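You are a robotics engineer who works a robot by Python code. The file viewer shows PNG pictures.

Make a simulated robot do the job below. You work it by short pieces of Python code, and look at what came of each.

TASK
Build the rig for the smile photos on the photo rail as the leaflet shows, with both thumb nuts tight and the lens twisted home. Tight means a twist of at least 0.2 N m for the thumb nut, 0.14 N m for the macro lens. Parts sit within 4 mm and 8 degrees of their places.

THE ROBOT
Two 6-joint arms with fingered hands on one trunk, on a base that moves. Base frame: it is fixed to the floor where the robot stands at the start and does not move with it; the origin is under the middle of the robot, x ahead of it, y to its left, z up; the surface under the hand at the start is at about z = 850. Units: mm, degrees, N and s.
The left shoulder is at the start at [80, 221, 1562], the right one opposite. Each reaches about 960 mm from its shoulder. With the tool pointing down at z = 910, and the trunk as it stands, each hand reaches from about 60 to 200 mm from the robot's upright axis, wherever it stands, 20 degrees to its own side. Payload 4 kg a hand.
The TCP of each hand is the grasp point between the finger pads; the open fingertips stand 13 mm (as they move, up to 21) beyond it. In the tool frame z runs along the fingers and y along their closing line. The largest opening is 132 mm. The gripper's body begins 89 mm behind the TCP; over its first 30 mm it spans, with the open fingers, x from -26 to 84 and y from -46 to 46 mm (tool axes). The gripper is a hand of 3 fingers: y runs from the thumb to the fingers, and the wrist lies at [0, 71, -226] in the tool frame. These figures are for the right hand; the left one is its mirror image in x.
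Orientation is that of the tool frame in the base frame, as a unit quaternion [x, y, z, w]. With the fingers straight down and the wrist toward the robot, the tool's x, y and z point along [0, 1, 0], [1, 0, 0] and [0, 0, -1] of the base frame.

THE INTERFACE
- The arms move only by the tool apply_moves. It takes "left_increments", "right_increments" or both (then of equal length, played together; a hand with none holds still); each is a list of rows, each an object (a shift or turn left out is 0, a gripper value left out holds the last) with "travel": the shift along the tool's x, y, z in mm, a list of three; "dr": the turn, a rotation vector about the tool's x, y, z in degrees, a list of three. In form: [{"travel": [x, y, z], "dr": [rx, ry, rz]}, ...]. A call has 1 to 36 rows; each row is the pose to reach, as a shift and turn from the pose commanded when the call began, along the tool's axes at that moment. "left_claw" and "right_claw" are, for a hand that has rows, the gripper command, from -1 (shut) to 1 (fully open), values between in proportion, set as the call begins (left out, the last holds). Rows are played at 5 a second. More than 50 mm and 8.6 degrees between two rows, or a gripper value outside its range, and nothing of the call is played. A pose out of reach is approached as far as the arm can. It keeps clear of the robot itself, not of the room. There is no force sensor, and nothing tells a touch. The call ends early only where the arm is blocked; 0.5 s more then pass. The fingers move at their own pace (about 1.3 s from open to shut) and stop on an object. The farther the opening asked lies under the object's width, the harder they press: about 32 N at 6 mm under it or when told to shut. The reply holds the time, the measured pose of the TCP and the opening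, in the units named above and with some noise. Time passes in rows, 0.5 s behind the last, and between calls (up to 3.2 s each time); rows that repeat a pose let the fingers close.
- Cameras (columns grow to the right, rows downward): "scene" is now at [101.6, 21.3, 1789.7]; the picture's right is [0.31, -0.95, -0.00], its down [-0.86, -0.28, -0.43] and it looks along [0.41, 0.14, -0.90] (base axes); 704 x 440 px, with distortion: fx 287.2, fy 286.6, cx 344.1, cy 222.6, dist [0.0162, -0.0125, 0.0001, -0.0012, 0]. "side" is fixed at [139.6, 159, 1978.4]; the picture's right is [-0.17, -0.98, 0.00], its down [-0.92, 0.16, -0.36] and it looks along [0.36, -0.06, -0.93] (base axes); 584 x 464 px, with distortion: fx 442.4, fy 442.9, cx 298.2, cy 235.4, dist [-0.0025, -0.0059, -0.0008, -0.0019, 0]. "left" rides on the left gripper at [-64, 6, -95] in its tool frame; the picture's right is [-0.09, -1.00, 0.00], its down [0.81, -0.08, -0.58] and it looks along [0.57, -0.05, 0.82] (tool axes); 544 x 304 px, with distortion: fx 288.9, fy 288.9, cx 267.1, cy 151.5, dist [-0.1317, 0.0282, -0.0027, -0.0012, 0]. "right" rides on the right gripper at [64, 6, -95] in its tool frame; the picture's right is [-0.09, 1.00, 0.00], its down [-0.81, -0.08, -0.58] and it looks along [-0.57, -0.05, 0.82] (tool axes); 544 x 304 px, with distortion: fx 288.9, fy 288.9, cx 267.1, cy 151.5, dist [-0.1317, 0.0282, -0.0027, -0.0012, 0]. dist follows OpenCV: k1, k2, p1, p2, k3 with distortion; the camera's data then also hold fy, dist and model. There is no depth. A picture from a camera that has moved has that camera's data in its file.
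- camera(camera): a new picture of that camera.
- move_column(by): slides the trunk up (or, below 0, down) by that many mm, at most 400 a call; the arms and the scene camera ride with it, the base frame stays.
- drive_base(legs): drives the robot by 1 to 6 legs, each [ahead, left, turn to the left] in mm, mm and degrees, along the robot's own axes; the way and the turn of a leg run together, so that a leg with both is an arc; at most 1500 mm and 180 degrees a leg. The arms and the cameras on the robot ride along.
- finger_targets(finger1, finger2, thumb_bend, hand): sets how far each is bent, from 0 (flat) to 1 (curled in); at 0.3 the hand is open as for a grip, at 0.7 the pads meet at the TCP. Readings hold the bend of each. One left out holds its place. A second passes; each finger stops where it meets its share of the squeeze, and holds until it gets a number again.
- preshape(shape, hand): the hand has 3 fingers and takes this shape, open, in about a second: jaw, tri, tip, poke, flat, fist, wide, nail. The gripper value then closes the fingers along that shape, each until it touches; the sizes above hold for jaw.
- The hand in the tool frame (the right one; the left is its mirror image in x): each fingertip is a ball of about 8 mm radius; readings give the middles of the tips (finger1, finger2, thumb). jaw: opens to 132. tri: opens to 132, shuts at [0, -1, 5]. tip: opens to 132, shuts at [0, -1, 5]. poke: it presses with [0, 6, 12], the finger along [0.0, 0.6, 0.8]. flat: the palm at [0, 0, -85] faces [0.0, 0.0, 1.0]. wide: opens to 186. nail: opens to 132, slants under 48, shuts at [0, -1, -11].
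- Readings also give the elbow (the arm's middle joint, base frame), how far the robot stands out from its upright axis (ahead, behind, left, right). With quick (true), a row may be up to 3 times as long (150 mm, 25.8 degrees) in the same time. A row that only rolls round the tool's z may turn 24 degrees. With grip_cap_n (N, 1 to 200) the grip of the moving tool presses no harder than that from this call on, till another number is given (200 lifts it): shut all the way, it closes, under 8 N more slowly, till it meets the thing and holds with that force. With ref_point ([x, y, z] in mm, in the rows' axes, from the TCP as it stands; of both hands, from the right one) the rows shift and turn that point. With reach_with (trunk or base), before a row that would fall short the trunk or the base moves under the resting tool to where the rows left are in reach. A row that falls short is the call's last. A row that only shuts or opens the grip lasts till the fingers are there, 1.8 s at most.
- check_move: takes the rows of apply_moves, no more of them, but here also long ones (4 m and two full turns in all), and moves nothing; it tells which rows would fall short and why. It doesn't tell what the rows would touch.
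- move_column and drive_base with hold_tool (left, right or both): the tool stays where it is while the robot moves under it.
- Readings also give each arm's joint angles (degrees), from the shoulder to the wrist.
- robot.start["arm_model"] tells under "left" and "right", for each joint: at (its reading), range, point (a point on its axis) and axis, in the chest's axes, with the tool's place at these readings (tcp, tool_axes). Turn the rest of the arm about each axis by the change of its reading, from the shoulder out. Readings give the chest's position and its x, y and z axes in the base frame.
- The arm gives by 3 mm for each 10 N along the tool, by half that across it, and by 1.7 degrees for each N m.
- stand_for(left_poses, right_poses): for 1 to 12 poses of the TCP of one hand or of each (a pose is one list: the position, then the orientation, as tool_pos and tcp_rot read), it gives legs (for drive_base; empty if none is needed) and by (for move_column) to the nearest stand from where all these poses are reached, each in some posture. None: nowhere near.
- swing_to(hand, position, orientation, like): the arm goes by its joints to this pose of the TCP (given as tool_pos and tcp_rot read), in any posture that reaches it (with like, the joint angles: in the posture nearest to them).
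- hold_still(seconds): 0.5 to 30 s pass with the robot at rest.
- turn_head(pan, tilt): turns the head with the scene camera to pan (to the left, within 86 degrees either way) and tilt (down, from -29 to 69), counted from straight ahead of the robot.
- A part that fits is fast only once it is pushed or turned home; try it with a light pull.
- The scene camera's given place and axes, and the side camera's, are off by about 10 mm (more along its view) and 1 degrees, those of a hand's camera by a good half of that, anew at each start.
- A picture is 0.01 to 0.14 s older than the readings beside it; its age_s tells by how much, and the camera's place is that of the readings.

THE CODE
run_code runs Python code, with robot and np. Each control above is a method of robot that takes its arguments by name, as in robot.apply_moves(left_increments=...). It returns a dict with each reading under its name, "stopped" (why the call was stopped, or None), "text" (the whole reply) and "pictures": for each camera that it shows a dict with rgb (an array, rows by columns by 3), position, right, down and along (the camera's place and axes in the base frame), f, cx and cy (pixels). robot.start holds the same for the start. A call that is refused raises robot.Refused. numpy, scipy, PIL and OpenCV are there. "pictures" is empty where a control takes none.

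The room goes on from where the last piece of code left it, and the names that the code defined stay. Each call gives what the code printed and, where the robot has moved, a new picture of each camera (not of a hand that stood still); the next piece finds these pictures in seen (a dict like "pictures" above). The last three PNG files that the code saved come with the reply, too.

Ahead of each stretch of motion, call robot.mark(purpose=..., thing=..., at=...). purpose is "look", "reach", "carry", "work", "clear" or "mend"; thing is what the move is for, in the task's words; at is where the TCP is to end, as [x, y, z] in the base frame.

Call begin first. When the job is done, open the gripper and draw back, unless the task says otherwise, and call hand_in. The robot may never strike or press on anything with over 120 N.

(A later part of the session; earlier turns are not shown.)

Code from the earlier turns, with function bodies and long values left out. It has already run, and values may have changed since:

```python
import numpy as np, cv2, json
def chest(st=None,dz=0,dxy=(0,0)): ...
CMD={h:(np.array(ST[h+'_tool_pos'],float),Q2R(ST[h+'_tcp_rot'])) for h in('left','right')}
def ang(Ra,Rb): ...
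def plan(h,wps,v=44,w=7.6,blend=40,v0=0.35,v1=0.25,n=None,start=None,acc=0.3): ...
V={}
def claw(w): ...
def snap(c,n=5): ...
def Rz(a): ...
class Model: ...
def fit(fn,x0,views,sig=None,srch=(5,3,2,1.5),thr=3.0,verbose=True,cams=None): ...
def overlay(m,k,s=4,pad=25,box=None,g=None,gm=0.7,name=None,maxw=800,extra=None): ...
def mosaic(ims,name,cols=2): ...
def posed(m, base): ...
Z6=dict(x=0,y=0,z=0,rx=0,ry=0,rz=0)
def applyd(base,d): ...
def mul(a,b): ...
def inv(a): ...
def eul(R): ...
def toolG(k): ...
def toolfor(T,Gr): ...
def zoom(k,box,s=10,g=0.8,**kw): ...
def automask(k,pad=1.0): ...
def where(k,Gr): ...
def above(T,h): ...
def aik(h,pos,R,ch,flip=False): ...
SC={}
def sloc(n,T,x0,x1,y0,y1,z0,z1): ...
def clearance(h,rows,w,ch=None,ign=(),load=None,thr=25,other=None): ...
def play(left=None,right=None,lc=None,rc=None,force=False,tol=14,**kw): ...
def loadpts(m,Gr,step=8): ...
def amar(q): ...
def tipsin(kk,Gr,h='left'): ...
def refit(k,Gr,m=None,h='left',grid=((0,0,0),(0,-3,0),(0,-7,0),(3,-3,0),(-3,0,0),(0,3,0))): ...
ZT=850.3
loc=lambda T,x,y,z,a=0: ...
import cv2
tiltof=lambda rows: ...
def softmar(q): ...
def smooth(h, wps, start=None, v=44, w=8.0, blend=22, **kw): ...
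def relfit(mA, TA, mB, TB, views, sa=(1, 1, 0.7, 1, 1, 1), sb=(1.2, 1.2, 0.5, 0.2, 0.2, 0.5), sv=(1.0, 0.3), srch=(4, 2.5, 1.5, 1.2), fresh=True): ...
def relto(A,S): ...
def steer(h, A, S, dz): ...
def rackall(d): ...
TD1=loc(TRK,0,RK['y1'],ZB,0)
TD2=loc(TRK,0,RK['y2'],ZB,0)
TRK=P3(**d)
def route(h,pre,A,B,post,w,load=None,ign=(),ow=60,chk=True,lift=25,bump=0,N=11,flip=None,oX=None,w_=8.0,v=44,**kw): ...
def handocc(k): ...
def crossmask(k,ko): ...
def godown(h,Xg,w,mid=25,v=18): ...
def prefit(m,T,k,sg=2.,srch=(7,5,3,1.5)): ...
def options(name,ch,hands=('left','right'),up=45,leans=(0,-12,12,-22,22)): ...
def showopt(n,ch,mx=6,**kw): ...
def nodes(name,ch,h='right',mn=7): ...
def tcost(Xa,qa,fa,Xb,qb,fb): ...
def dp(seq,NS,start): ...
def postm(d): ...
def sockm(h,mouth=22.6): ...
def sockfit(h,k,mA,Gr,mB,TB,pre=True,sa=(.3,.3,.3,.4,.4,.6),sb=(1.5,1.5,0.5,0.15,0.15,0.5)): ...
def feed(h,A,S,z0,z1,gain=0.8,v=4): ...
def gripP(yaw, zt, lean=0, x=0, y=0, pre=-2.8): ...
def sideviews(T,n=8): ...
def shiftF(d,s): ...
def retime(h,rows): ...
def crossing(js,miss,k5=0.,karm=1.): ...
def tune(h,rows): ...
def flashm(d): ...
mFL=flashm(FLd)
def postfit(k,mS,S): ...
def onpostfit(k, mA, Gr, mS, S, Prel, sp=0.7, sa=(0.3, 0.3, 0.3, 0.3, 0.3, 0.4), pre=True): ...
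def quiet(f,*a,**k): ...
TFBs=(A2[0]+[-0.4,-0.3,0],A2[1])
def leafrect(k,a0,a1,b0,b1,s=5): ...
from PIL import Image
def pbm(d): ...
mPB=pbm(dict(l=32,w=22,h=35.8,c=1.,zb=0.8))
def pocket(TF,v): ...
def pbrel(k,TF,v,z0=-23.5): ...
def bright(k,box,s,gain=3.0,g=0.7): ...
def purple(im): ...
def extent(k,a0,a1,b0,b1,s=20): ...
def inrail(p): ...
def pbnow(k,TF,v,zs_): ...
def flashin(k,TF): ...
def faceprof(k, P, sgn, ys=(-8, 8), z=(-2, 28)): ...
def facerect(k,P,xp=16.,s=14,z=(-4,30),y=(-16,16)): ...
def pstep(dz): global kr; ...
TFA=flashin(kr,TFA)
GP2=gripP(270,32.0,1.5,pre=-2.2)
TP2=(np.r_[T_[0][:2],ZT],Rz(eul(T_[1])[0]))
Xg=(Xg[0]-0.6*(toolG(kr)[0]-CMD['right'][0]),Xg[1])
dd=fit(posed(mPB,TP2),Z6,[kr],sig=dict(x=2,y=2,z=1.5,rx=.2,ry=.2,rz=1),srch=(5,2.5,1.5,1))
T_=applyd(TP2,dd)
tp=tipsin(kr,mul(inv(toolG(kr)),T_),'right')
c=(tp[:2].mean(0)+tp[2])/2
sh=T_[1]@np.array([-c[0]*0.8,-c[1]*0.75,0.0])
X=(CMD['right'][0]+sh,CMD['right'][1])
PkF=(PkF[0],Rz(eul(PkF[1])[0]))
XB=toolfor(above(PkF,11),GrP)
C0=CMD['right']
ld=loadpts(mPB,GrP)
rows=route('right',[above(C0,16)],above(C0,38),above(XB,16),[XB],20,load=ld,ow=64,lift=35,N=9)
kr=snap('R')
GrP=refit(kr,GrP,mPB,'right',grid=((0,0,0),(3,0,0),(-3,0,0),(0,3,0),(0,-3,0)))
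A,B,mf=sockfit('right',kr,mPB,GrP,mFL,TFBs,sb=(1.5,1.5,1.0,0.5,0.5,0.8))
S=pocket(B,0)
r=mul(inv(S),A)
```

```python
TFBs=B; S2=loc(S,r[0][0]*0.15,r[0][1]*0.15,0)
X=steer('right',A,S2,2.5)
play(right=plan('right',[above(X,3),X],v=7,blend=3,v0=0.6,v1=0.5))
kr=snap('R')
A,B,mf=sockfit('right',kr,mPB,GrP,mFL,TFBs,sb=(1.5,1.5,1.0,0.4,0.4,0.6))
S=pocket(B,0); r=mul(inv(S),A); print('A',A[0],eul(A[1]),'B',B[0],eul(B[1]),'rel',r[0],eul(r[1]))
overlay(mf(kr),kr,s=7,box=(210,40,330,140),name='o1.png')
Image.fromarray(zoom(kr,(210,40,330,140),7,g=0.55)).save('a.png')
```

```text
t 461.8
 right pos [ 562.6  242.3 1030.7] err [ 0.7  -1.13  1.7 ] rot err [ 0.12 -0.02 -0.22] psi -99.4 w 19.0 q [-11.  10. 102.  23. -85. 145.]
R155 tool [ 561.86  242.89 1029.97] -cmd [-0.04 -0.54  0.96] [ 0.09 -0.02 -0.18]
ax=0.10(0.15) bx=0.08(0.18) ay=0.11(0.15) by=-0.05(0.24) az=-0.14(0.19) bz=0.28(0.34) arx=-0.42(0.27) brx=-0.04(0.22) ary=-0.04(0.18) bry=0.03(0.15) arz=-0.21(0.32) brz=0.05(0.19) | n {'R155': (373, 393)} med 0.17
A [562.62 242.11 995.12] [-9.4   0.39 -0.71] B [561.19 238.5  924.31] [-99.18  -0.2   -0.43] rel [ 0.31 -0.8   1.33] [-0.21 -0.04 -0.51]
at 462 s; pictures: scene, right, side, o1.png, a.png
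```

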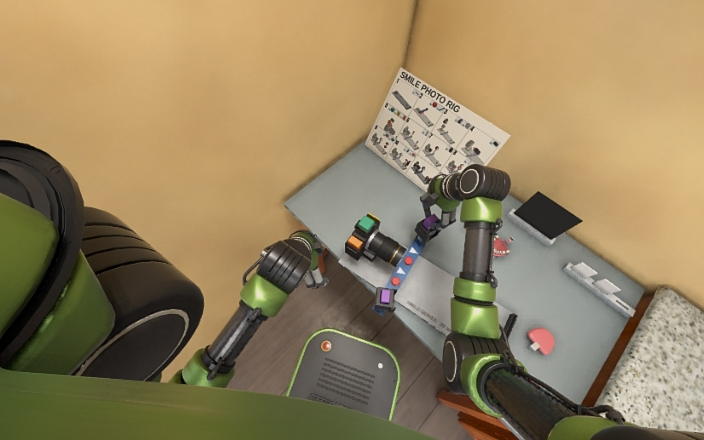

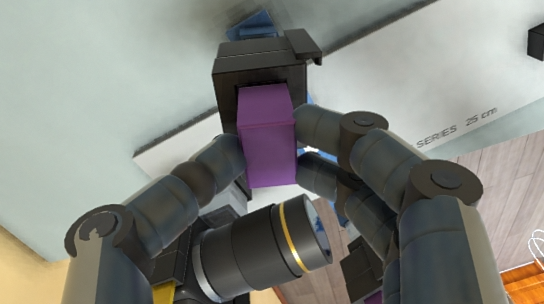

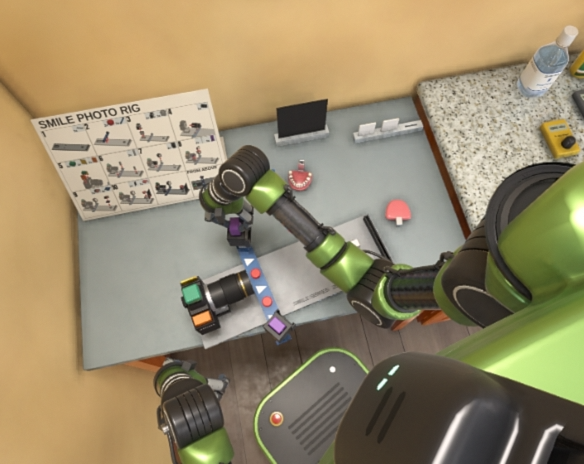

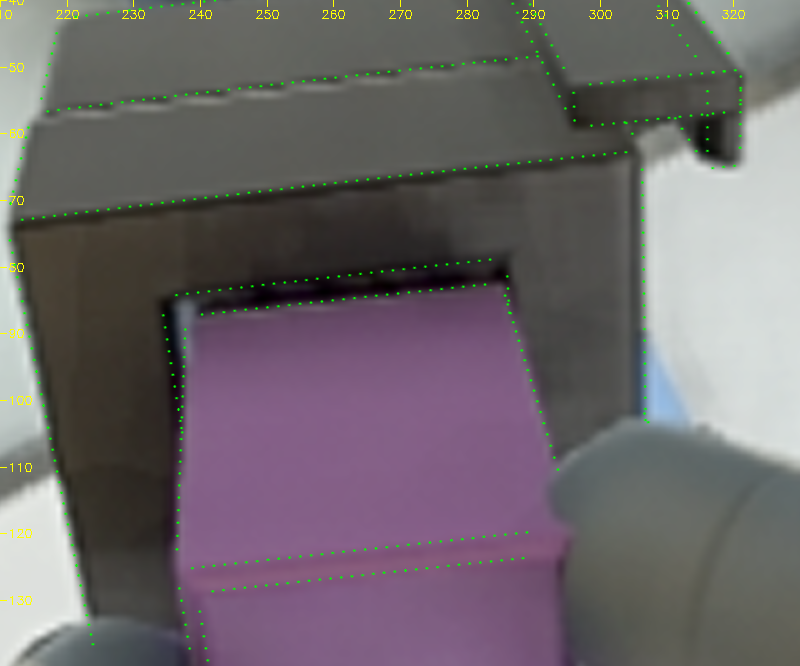

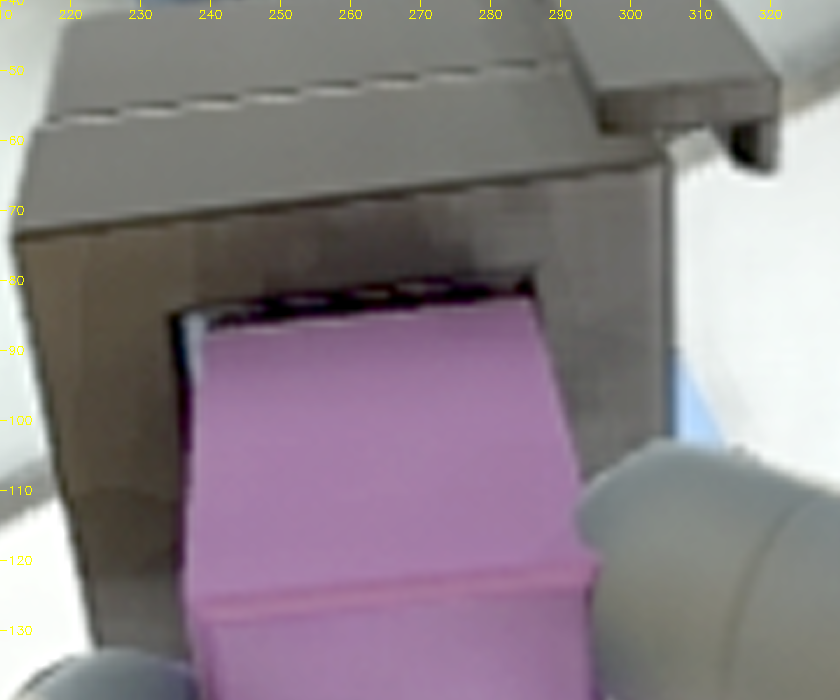

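```python
TFBs=B
play(right=feed('right',A,S,1.3,-6.5,gain=0.8))
kr=snap('R')
A,B,mf=sockfit('right',kr,mPB,GrP,mFL,TFBs,sa=(.5,.5,1,1,1,.8),sb=(1.5,1.5,1.0,0.6,0.6,0.6))
S=pocket(B,0); r=mul(inv(S),A); print('A',A[0],eul(A[1]),'B',B[0],eul(B[1]),'rel',r[0],eul(r[1]))
overlay(mf(kr),kr,s=4,name='o1.png')
```

```text
t 463.0
 right pos [ 561.6  244.  1022.1] err [-0.12  0.2   0.92] rot err [-0.16 -0.1  -0.32] psi -99.3 w 19.0 q [-11.   9. 102.  23. -84. 144.]
R156 tool [ 561.38  243.88 1022.16] -cmd [-0.33  0.08  0.98] [-0.17 -0.16 -0.33]
ax=-0.02(0.34) bx=-0.05(0.19) ay=-0.04(0.24) by=-0.10(0.25) az=-0.15(0.30) bz=0.09(0.34) arx=-0.83(0.41) brx=-0.08(0.23) ary=0.10(0.31) bry=0.01(0.17) arz=-0.14(0.38) brz=0.11(0.21) | n {'R156': (365, 379)} med 0.22
A [562.14 243.1  987.31] [-9.28  0.31 -0.87] B [560.99 238.67 924.51] [-98.95  -0.3   -0.42] rel [-0.01 -0.11 -6.67] [-0.32 -0.1  -0.57]
at 463 s; pictures: scene, right, side, o1.png
```

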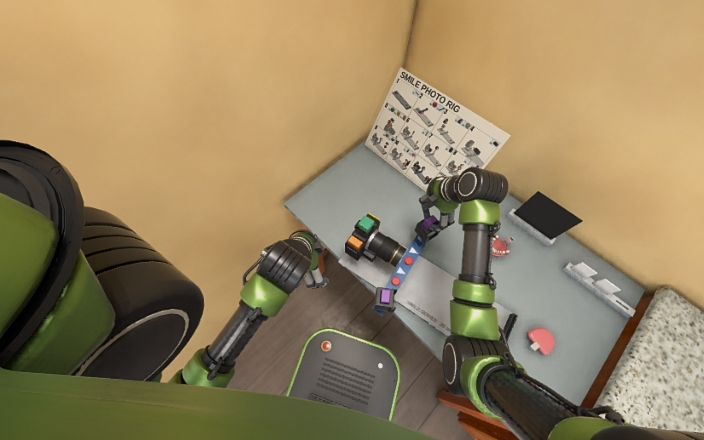

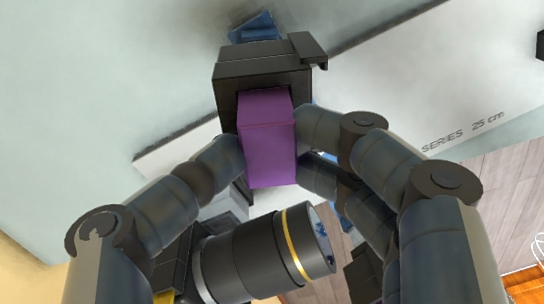

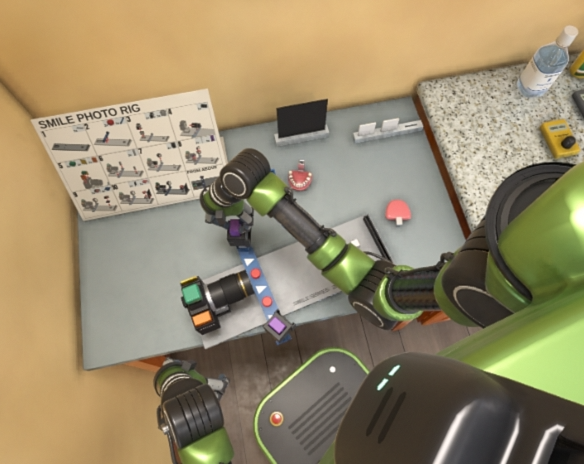

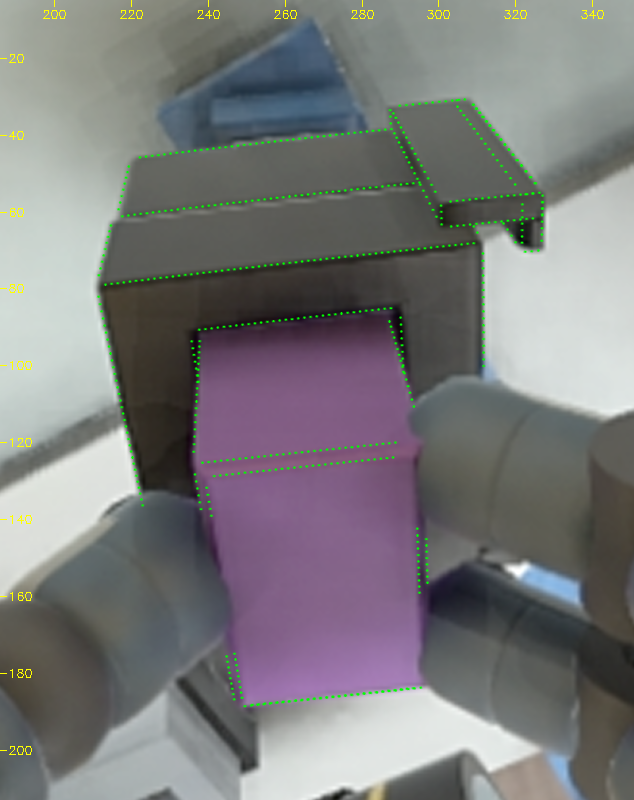

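```python
TFBs=B
X=(CMD['right'][0]+[0,0,-16.0],CMD['right'][1])
robot.mark(purpose='work',thing='flash battery',at=[float(v) for v in X[0]])
play(right=plan('right',[X],v=4,v0=0.8,v1=0.4))
kr=snap('R'); F_=flashin(kr,TFBs); P=pocket(F_,0); print(kr,F_[0],eul(F_[1]))
tp=np.array(V[kr]['st']['right_fingertips']); T=toolG(kr); print(' tips over rim',((tp@T[1].T+T[0]-P[0])@P[1])[:,2].round(1),tp[:,2])
Image.fromarray(facerect(kr,P)).save('a.png')
```

```text
t 464.3
 right pos [ 561.   245.1 1010.1] err [-0.72  1.3   4.92] rot err [ 0.05 -0.35 -0.31] psi -99.4 w 19.2 q [-11.   9. 100.  23. -82. 144.]
R157 tool [ 560.84  244.12 1009.95] -cmd [-0.88  0.32  4.77] [-0.03 -0.33 -0.33]
R157 [560.48 238.89 923.74] [-99.07  -0.58  -0.62]
 tips over rim [12.1 12.8 13.4] [5.5 5.3 2.3]
at 464 s; pictures: scene, right, side, a.png
```

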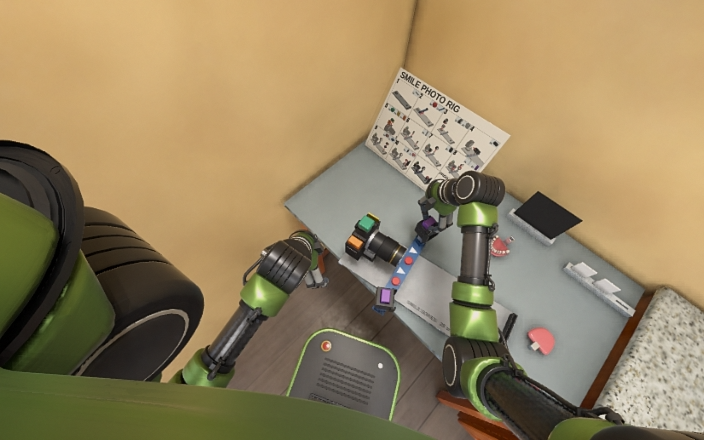

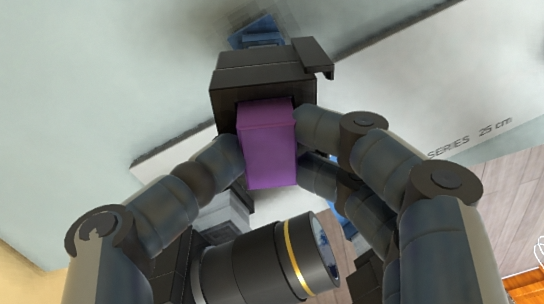

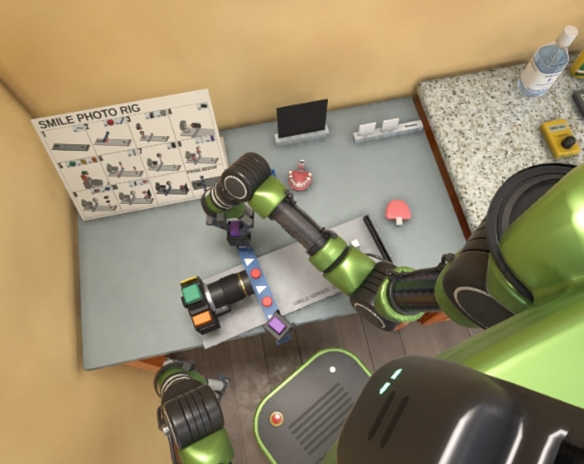

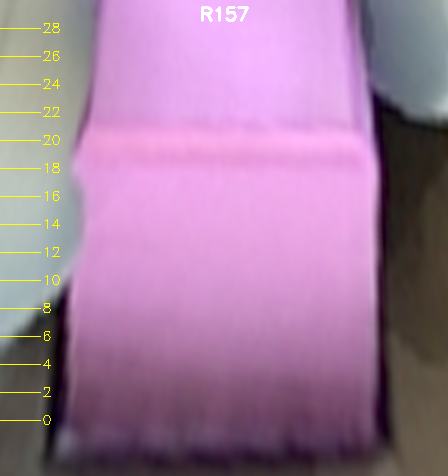

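```python
ks2=snap('S')
a=np.asarray(V['S19']['rgb']).astype(float); b=np.asarray(V[ks2]['rgb']).astype(float); print(a.shape)
dI=np.clip(128+4*(b-a).mean(2),0,255).astype(np.uint8)
Image.fromarray(cv2.resize(dI[200:370,160:410],None,fx=4,fy=4,interpolation=cv2.INTER_CUBIC)).save('b.png')
```

```text
(464, 584, 3)
at 464 s; pictures: b.png
```

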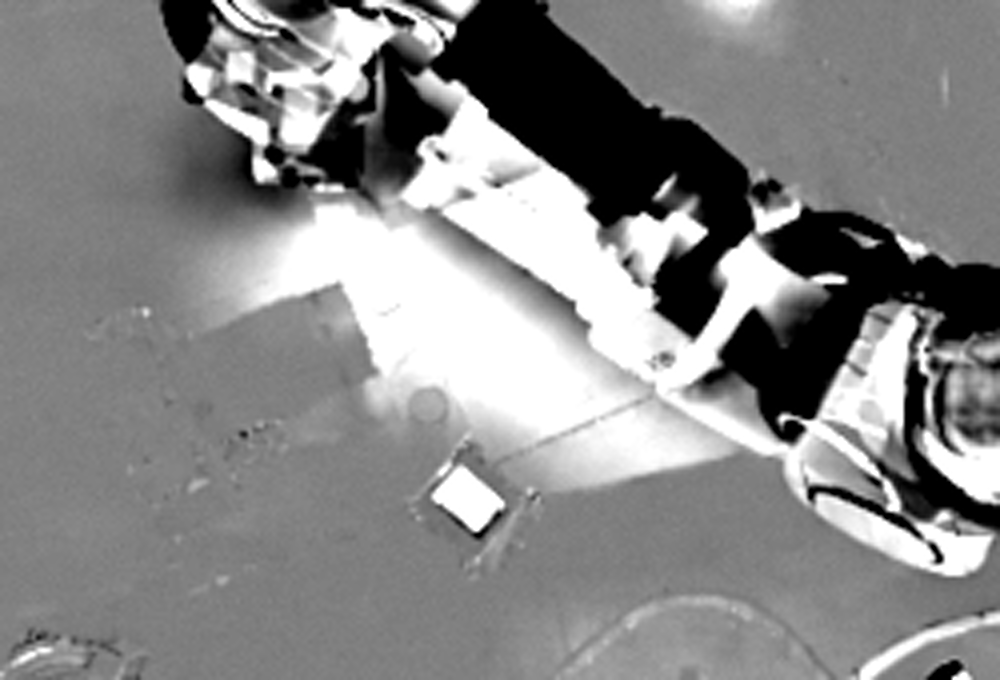

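```python
def pstepF(dz):
    global kr,F_
    play(right=plan('right',[above(CMD['right'],-dz)],v=2.5,v0=0.9,v1=0.7))
    kr=snap('R'); F_=flashin(kr,TFBs); P=pocket(F_,0); print(kr,F_[0],eul(F_[1]))
    tp=np.array(V[kr]['st']['right_fingertips']); T=toolG(kr); print(' tips over rim',((tp@T[1].T+T[0]-P[0])@P[1])[:,2].round(1),tp[:,2])
    Image.fromarray(facerect(kr,P)).save('a.png')
pstepF(1.9)
```

```text
t 464.9
 right pos [ 561.7  244.9 1007.3] err [-0.02  1.1   4.02] rot err [ 0.05 -0.35 -0.31] psi -99.4 w 19.2 q [-11.   9. 100.  23. -81. 143.]
R158 tool [ 560.92  244.77 1007.56] -cmd [-0.8   0.97  4.27] [ 0.06 -0.4  -0.32]
R158 [560.48 239.31 923.94] [-99.14  -0.83  -0.61]
 tips over rim [10.5 10.1 10.9] [4.5 5.3 2.3]
at 465 s; pictures: scene, side, a.png
```

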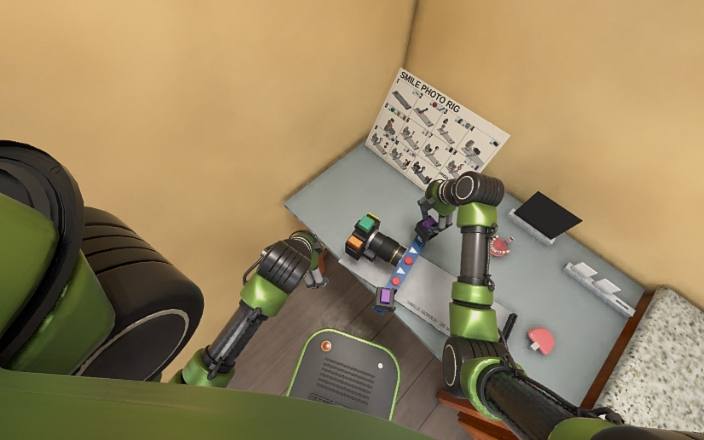

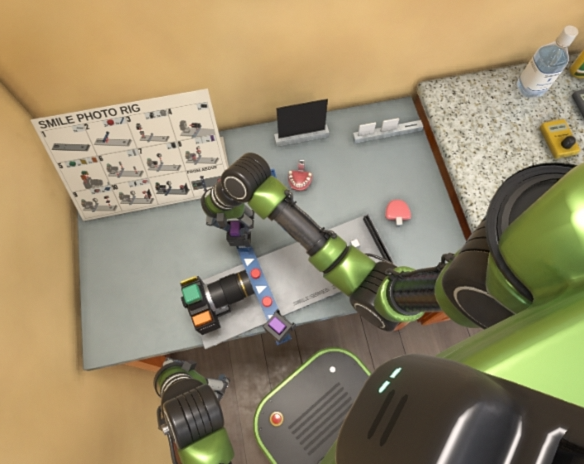

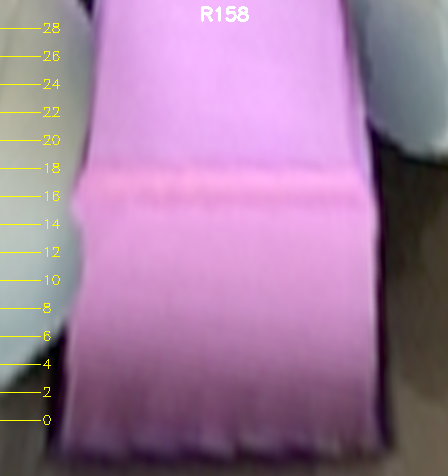

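```python
X=above(CMD['right'],3.2)
robot.mark(purpose='clear',thing='flash battery',at=[float(v) for v in X[0]])
play(right=[above(CMD['right'],1.2),X,X],rc=claw(32))
kr=snap('R'); F_=flashin(kr,TFBs); P=pocket(F_,0); print(kr,F_[0],eul(F_[1]))
tp=np.array(V[kr]['st']['right_fingertips']); T=toolG(kr); print(' tips over rim',((tp@T[1].T+T[0]-P[0])@P[1])[:,2].round(1),tp[:,2])
Image.fromarray(facerect(kr,P)).save('a.png')
A,B,mf=pbnow(kr,F_,0,(-21.6,-19.5)); overlay(mf(kr),kr,s=4,name='o1.png')
```

```text
t 466.0
 right pos [ 561.1  243.9 1008.1] err [-0.62  0.1   1.62] rot err [-0.06 -0.23 -0.31] psi -99.3 w 33.4 q [-11.   9. 100.  23. -81. 144.]
R159 tool [ 560.64  244.26 1007.58] -cmd [-1.08  0.46  1.09] [-0.18 -0.24 -0.42]
R159 [560.29 239.15 924.6 ] [-100.09   -0.39   -0.55]
 tips over rim [10.5 10.1  7.4] [4.4 5.3 4.2]
score [0.7, 0.73] rel [ -0.04  -0.45 -20.08] [-0.12 -0.18  0.06] B [560.35 239.3  924.75] [-100.3    -0.25   -0.57]
 tips over rim [10.4 10.   7.2]
at 466 s; pictures: scene, right, side, a.png, o1.png
```

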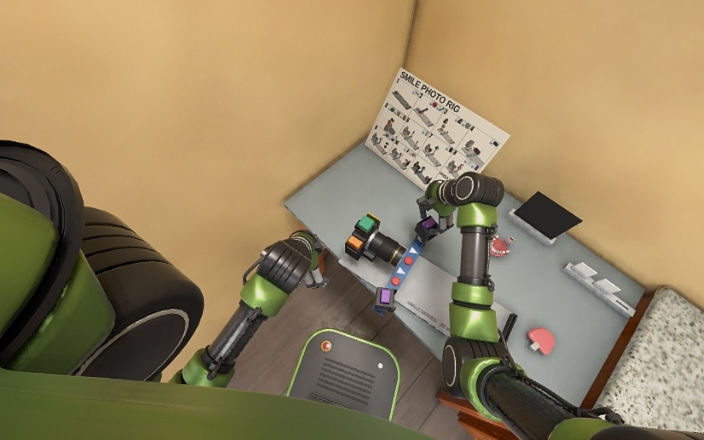

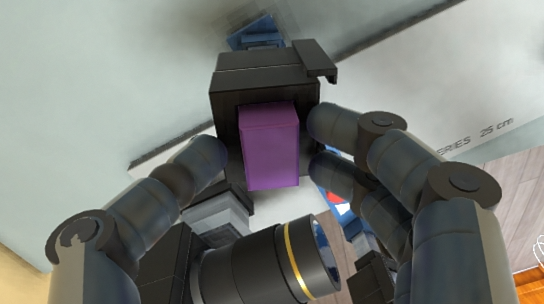

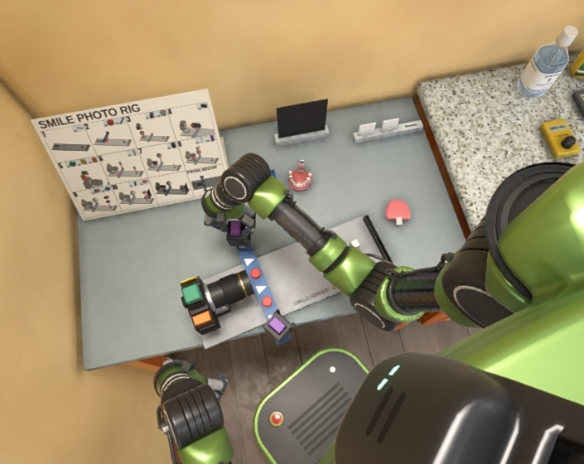

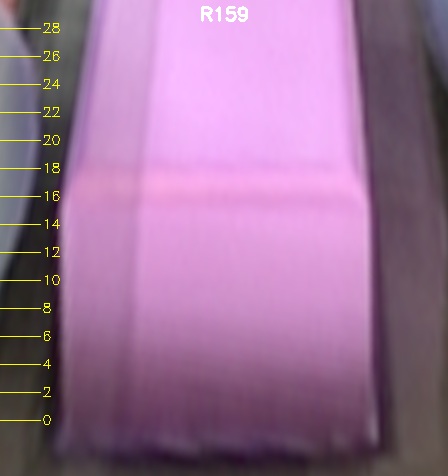

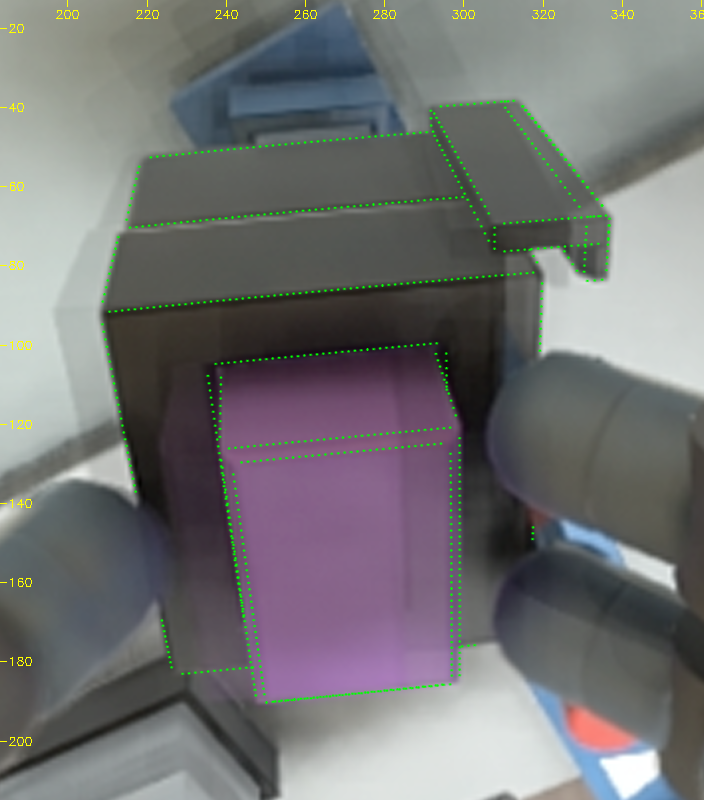

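```python
kr=snap('R'); ks3=snap('S')
a=np.asarray(V[ks2]['rgb']).astype(float); b=np.asarray(V[ks3]['rgb']).astype(float)
dI=np.clip(128+4*(b-a).mean(2),0,255).astype(np.uint8)
Image.fromarray(cv2.resize(dI[200:370,160:410],None,fx=4,fy=4,interpolation=cv2.INTER_CUBIC)).save('b.png')
F_=flashin(kr,TFBs); P=pocket(F_,0); print(kr,F_[0],eul(F_[1]))
A,B,mf=pbnow(kr,F_,0,(-21.6,-19.5))
mosaic([overlay(mf(kr),kr,s=3.5),facerect(kr,P)],'a.png',2)
```

```text
R160 tool [ 560.64  244.26 1007.58] -cmd [-1.08  0.46  1.09] [-0.18 -0.24 -0.42]
R160 [560.27 239.15 924.51] [-99.98  -0.45  -0.5 ]
score [0.71, 0.75] rel [ -0.14  -0.42 -20.18] [-0.13 -0.16  0.13] B [560.31 239.28 924.71] [-100.23   -0.36   -0.55]
 tips over rim [10.4 10.   7.3]
at 466 s; pictures: b.png, a.png
```

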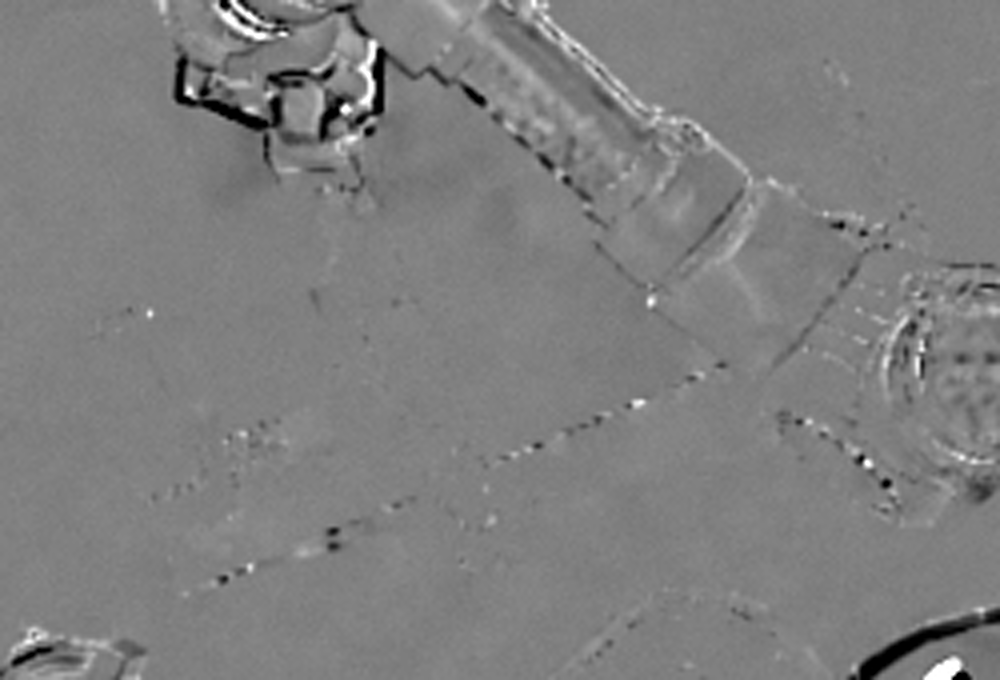

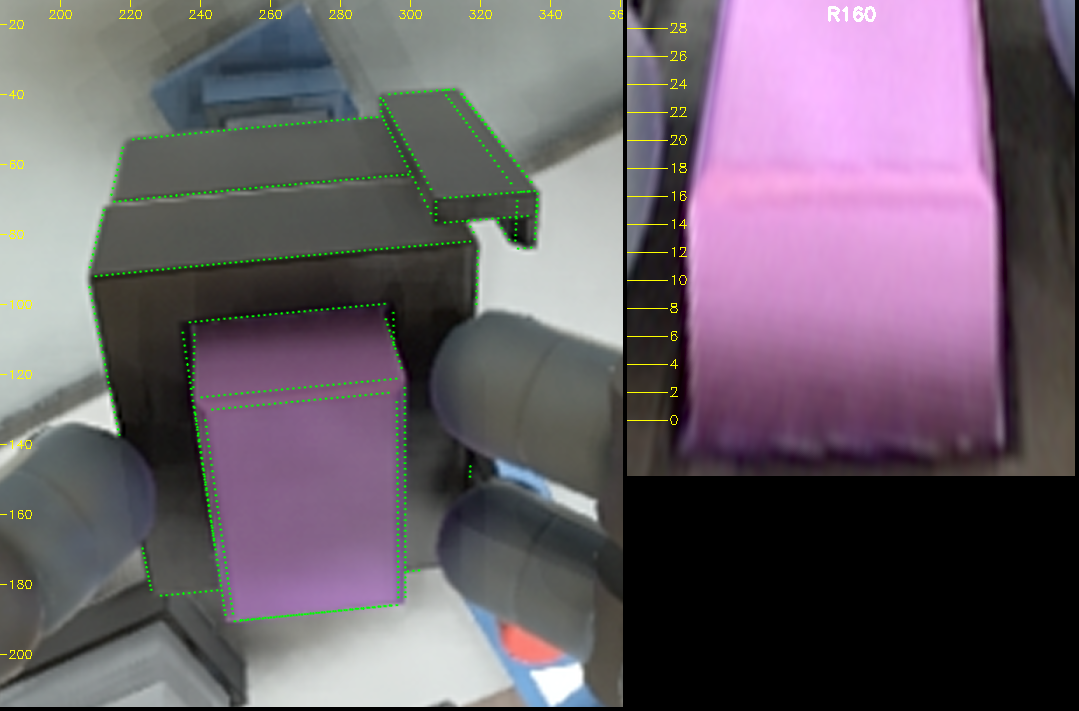

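```python
TFBs=F_; topb=mul(A,(np.array([0,0,35.8]),np.eye(3))); topb=(topb[0],Rz(eul(topb[1])[0]))
eT=toolG(kr)[0]-CMD['right'][0]
Gpress=gripP(270,0,0,pre=-2.0)
Xh=mul(above(topb,14.5),Gpress); Xh=(Xh[0]-eT*0.8,Xh[1]); print(Xh[0]-CMD['right'][0],ang(Xh[1],CMD['right'][1]))
robot.mark(purpose='work',thing='flash battery',at=[float(v) for v in (Xh[0]-[0,0,8])])
play(right=plan('right',[above(CMD['right'],10),Xh],v=14,blend=5,v0=0.7,v1=0.6))
X=above(Xh,-7.8)
play(right=[above(Xh,0.4),above(Xh,0.2),above(Xh,-0.5)]+plan('right',[X],start=above(Xh,-0.5),v=3,v0=0.7,v1=0.5),rc=-1,grip_cap_n=12)
kr=snap('R'); F_=flashin(kr,TFBs); P=pocket(F_,0); print(kr,F_[0],eul(F_[1]))
tp=np.array(V[kr]['st']['right_fingertips']); T=toolG(kr); print(' tips over rim',((tp@T[1].T+T[0]-P[0])@P[1]).round(1),tp[:,2])
Image.fromarray(np.hstack([facerect('R150',pocket(flashin('R150',TFA),1)),facerect(kr,P)])).save('a.png')
```

```text
[ 0.82 -0.52 21.44] 3.308241609014073
t 467.6
 right pos [ 562.4  242.9 1029.8] err [-0.14 -0.38  1.88] rot err [-0.08 -0.06 -0.08] psi -100.4 w 33.2 q [-11.   8. 105.  23. -82. 145.]
t 470.5
 right pos [ 563.   242.9 1021.6] err [ 0.46 -0.38  1.48] rot err [-0.09 -0.17 -0.07] psi -100.4 w 0.0 q [-11.   7. 104.  23. -80. 144.]
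R161 tool [ 562.96  243.87 1021.41] -cmd [0.42 0.59 1.29] [-0.05 -0.13 -0.05]
R161 [560.83 239.38 924.14] [-100.32   -0.25   -0.67]
 tips over rim [[ 12.1  -4.4  24.4]
 [-11.9  -4.4  24.2]
 [  0.1   1.7  25.7]] [3.7 3.6 2. ]
at 470 s; pictures: scene, right, side, a.png
```

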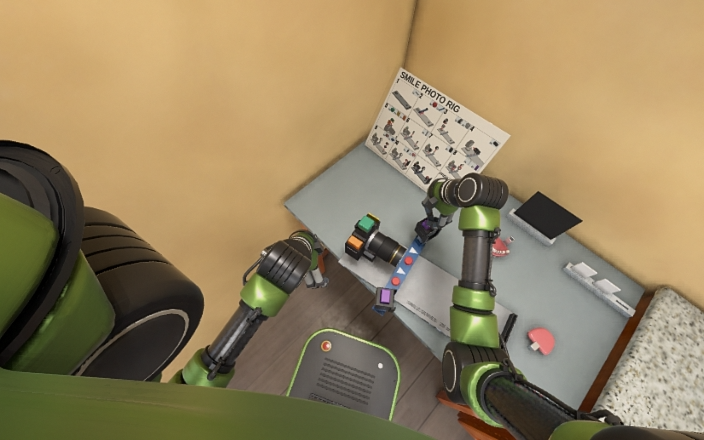

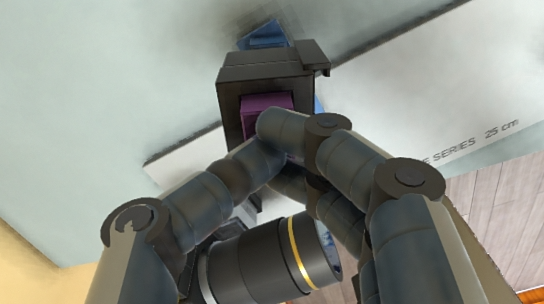

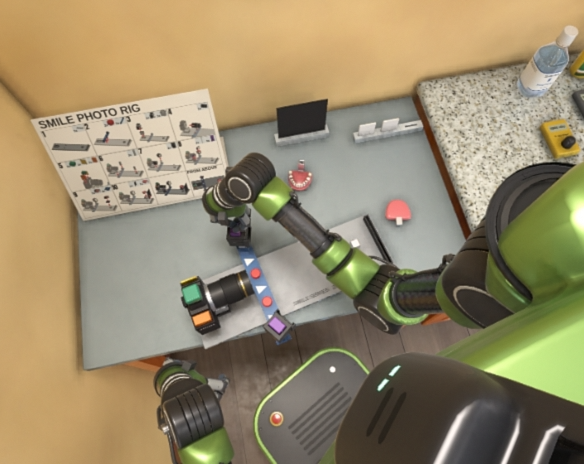

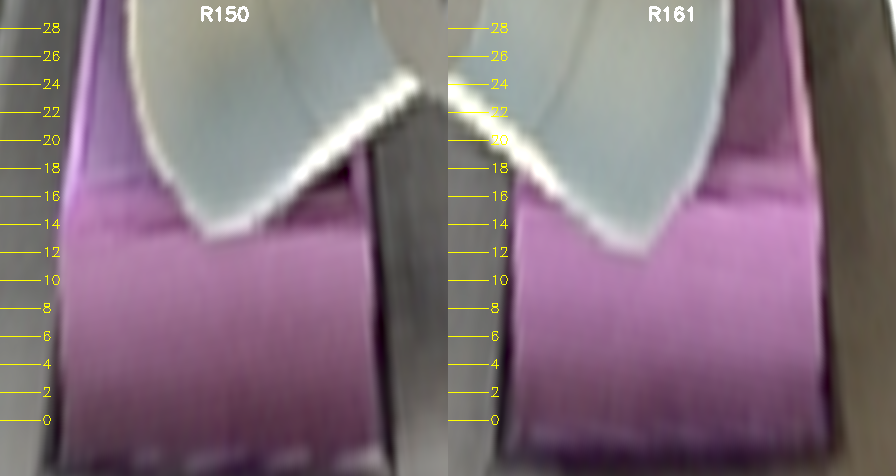

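```python
pstepF(3.5)
Image.fromarray(np.hstack([facerect('R161',pocket(flashin('R161',TFBs),0)),facerect(kr,pocket(F_,0))])).save('a.png')
```

```text
t 471.3
 right pos [ 562.4  244.2 1020.2] err [-0.14  0.92  3.58] rot err [ 0.03 -0.19 -0.08] psi -100.4 w 0.0 q [-11.   7. 104.  23. -80. 144.]
R162 tool [ 562.6   244.24 1020.14] -cmd [0.06 0.96 3.52] [-0.   -0.29 -0.12]
R162 [560.78 239.86 924.54] [-100.34   -0.27   -0.4 ]
 tips over rim [22.7 22.5 24.1] [3.7 3.6 2. ]
at 471 s; pictures: scene, side, a.png
```

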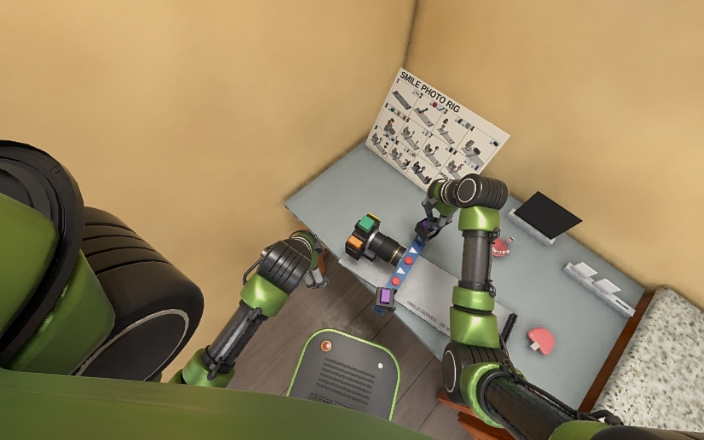

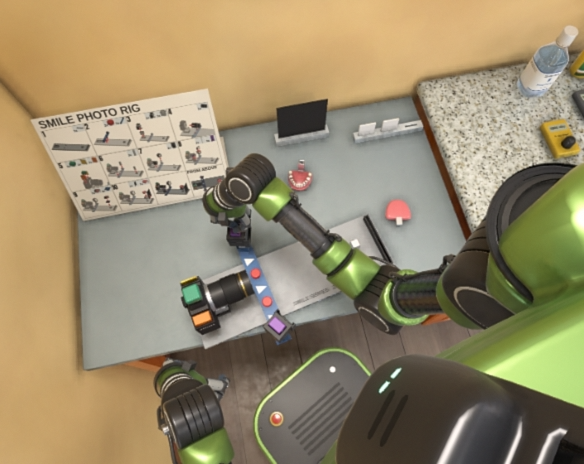

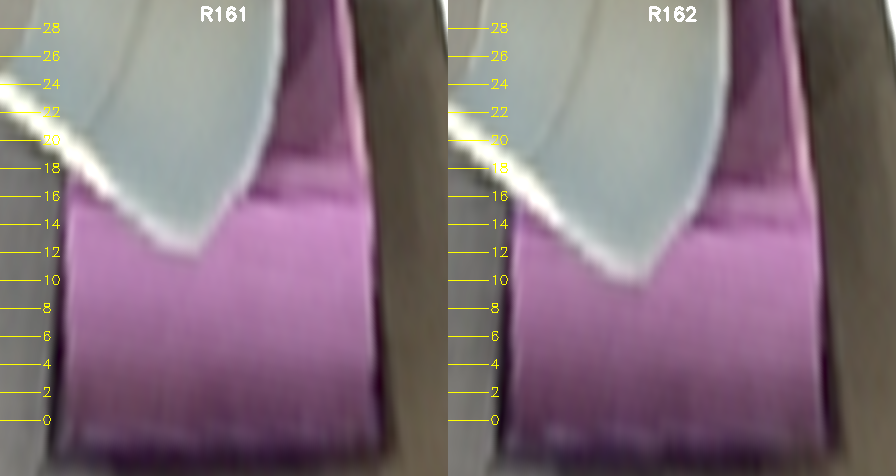

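```python
pstepF(1.5)
Image.fromarray(np.hstack([facerect('R162',pocket(flashin('R162',TFBs),0)),facerect(kr,pocket(F_,0))])).save('a.png')
```

```text
t 471.6
 right pos [ 562.7  244.4 1020.1] err [0.16 1.12 4.98] rot err [ 0.03 -0.19 -0.08] psi -100.4 w 0.0 q [-11.   7. 104.  23. -80. 144.]
R163 tool [ 562.86  244.45 1020.04] -cmd [0.32 1.17 4.92] [ 0.01 -0.29 -0.12]
R163 [560.85 239.91 924.41] [-100.35   -0.36   -0.48]
 tips over rim [22.7 22.5 24.1] [3.7 3.6 2. ]
at 472 s; pictures: scene, side, a.png
```

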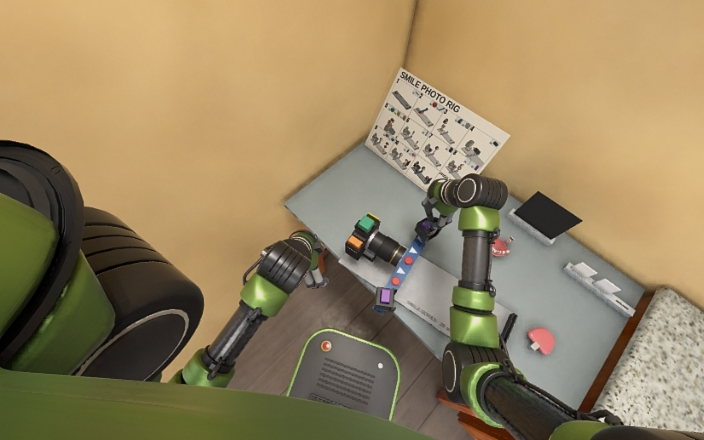

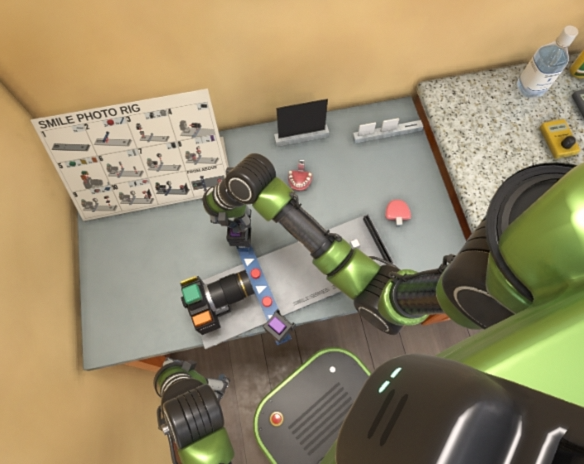

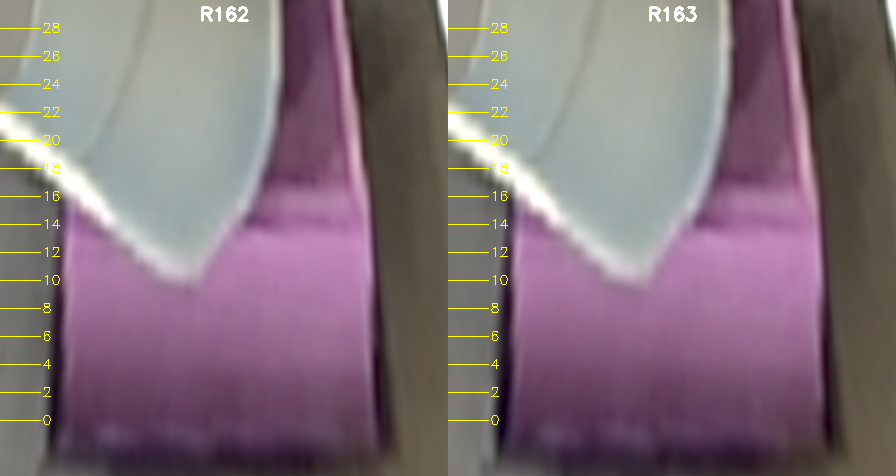

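```python
TFBs=flashin(kr,TFBs); sloc('batF',pocket(TFBs,0),-16,16,-11,11,0,14.2)
mosaic([bright('R132',(170,35,250,150),6,2.0),bright('R132',(290,25,370,140),6,2.0),bright('R160',(280,30,350,130),7,2.0)],'a.png',3)
mosaic([bright('R146',(280,25,350,185),5.5,2.0),bright('R138',(165,35,245,150),6,2.0),bright('R138',(290,25,370,140),6,2.0)],'b.png',3)
```

```text
at 472 s; pictures: a.png, b.png
```

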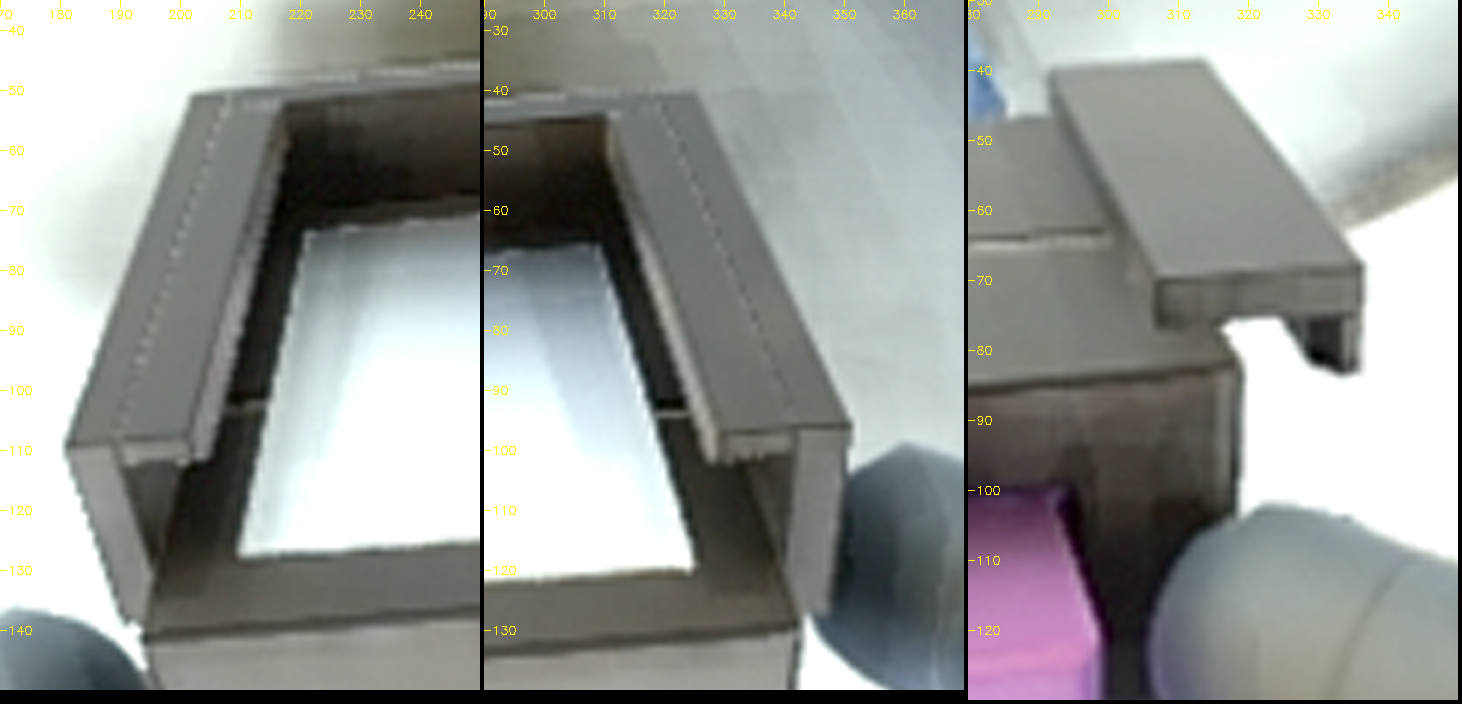

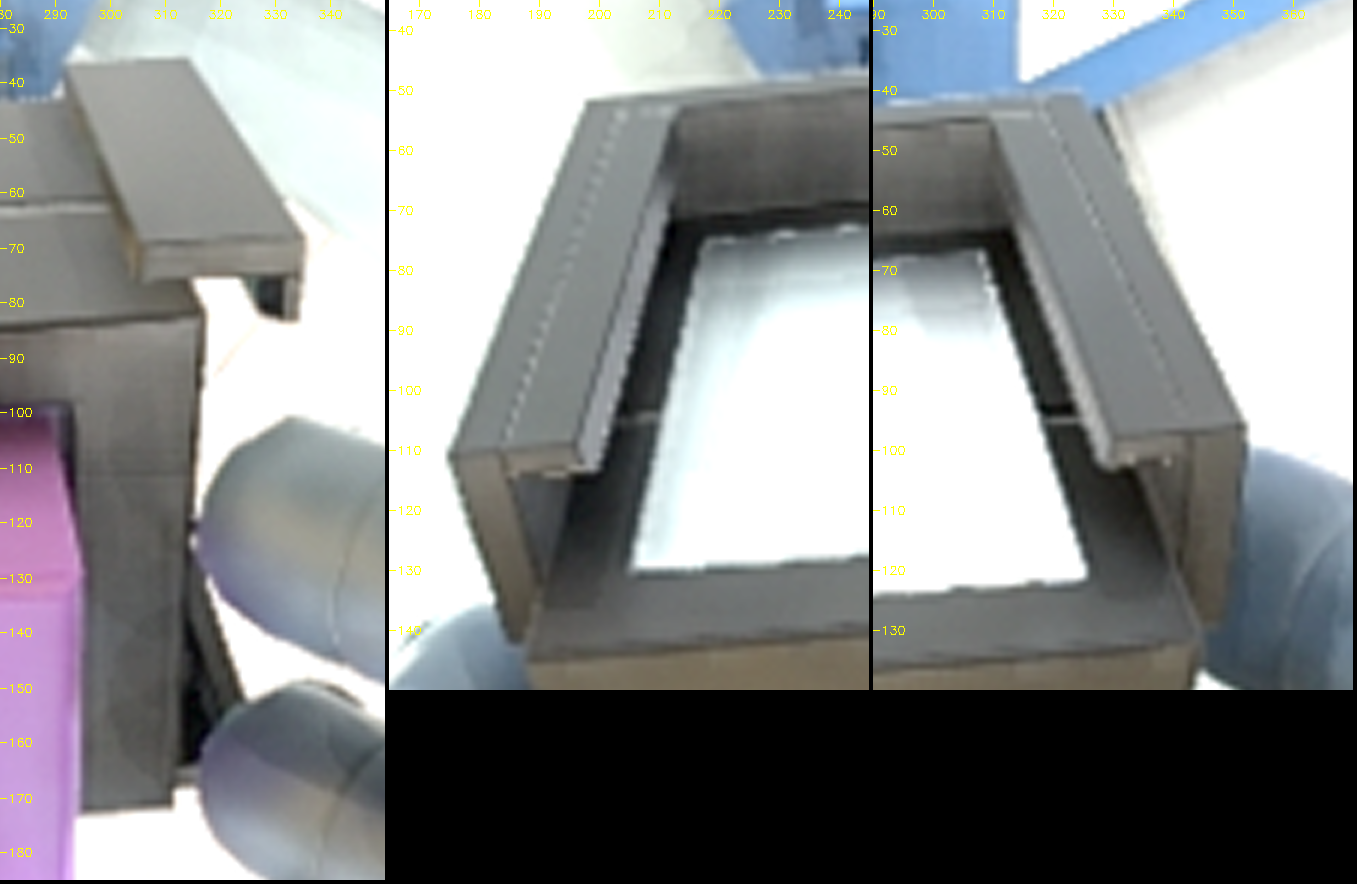

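```python
mDF=Model().box((0,0),3.45,47.45,0,66.2)
print(TD1[0],eul(TD1[1]),TD2[0],TRK[0],eul(TRK[1]))
def slot(TF): return mul(TF,(np.array([21.5,0,63.4]),Rz(180)))
ch=chest()
for nm,TD in(('d1',TD1),('d2',TD2)):
  for ln in(0,5,10,15):
    Gt=gripP(180,61,ln,pre=-2.5); Xp=mul(TD,Gt)
    out=[(q.round().astype(int).tolist(),round(amar(q))) for q in(aik('right',*Xp,ch),aik('right',*above(Xp,40),ch))]
    for TF in(TFBs,TFA):
        Xd=mul(above(slot(TF),10),Gt); out.append(round(amar(aik('right',*Xd,ch)))); out.append(round(amar(aik('right',*above(Xd,15),ch))))
    print(nm,ln,out); clearance('right',[Xp],24,ign=('dif1','dif2'),thr=40)
print(SC['backwall'],SC['card'][1])
```

```text
[ 852.73 -160.67  854.5 ] [2.64 0.   0.  ] [ 855.94 -230.2   854.5 ] [ 859.17 -299.43  849.78] [2.66 0.   0.  ]
d1 0 [([37, 32, 50, 8, -45, 167], 5), ([37, 30, 59, 7, -53, 168], 4), 27, 24, 12, 10]
  right clear: rack 37 (tip@0)
d1 5 [([39, 33, 48, 15, -46, 163], 9), ([39, 31, 58, 14, -53, 166], 6), 24, 22, 8, 6]
  right clear: rack 36 (tip@0)
d1 10 [([41, 34, 46, 22, -46, 159], 13), ([41, 32, 56, 20, -54, 163], 9), 22, 20, 4, 2]
  right clear: rack 35 (tip@0)
d1 15 [([43, 36, 42, 30, -47, 155], 17), ([43, 33, 53, 26, -54, 161], 11), 20, 19, 1, -1]
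  right clear: rack 34 (tip@0)
d2 0 [([43, 36, 43, 14, -43, 157], 15), ([43, 34, 54, 13, -52, 159], 13), 27, 24, 12, 10]
  right clear: rack 37 (tip@0)
d2 5 [([45, 38, 40, 22, -44, 153], 19), ([45, 35, 51, 19, -53, 157], 15), 24, 22, 8, 6]
  right clear: rack 36 (tip@0)
d2 10 [([47, 40, 35, 29, -45, 148], 20), ([47, 37, 48, 25, -53, 154], 18), 22, 20, 4, 2]
  right clear: rack 35 (tip@0)
d2 15 [([49, 44, 26, 37, -44, 143], 11), ([49, 39, 43, 31, -54, 151], 21), 20, 19, 1, -1]
  right clear: rack 34 (tip@0)
('b', array([1010.,    0., 1250.]), array([[ 1.  , -0.05,  0.  ],
       [ 0.05,  1.  ,  0.  ],
       [ 0.  ,  0.  ,  1.  ]]), array([  50., 1500., 1250.])) [ 445.28  360.48 1002.05]
at 472 s; pictures: none, as the robot has not moved
```

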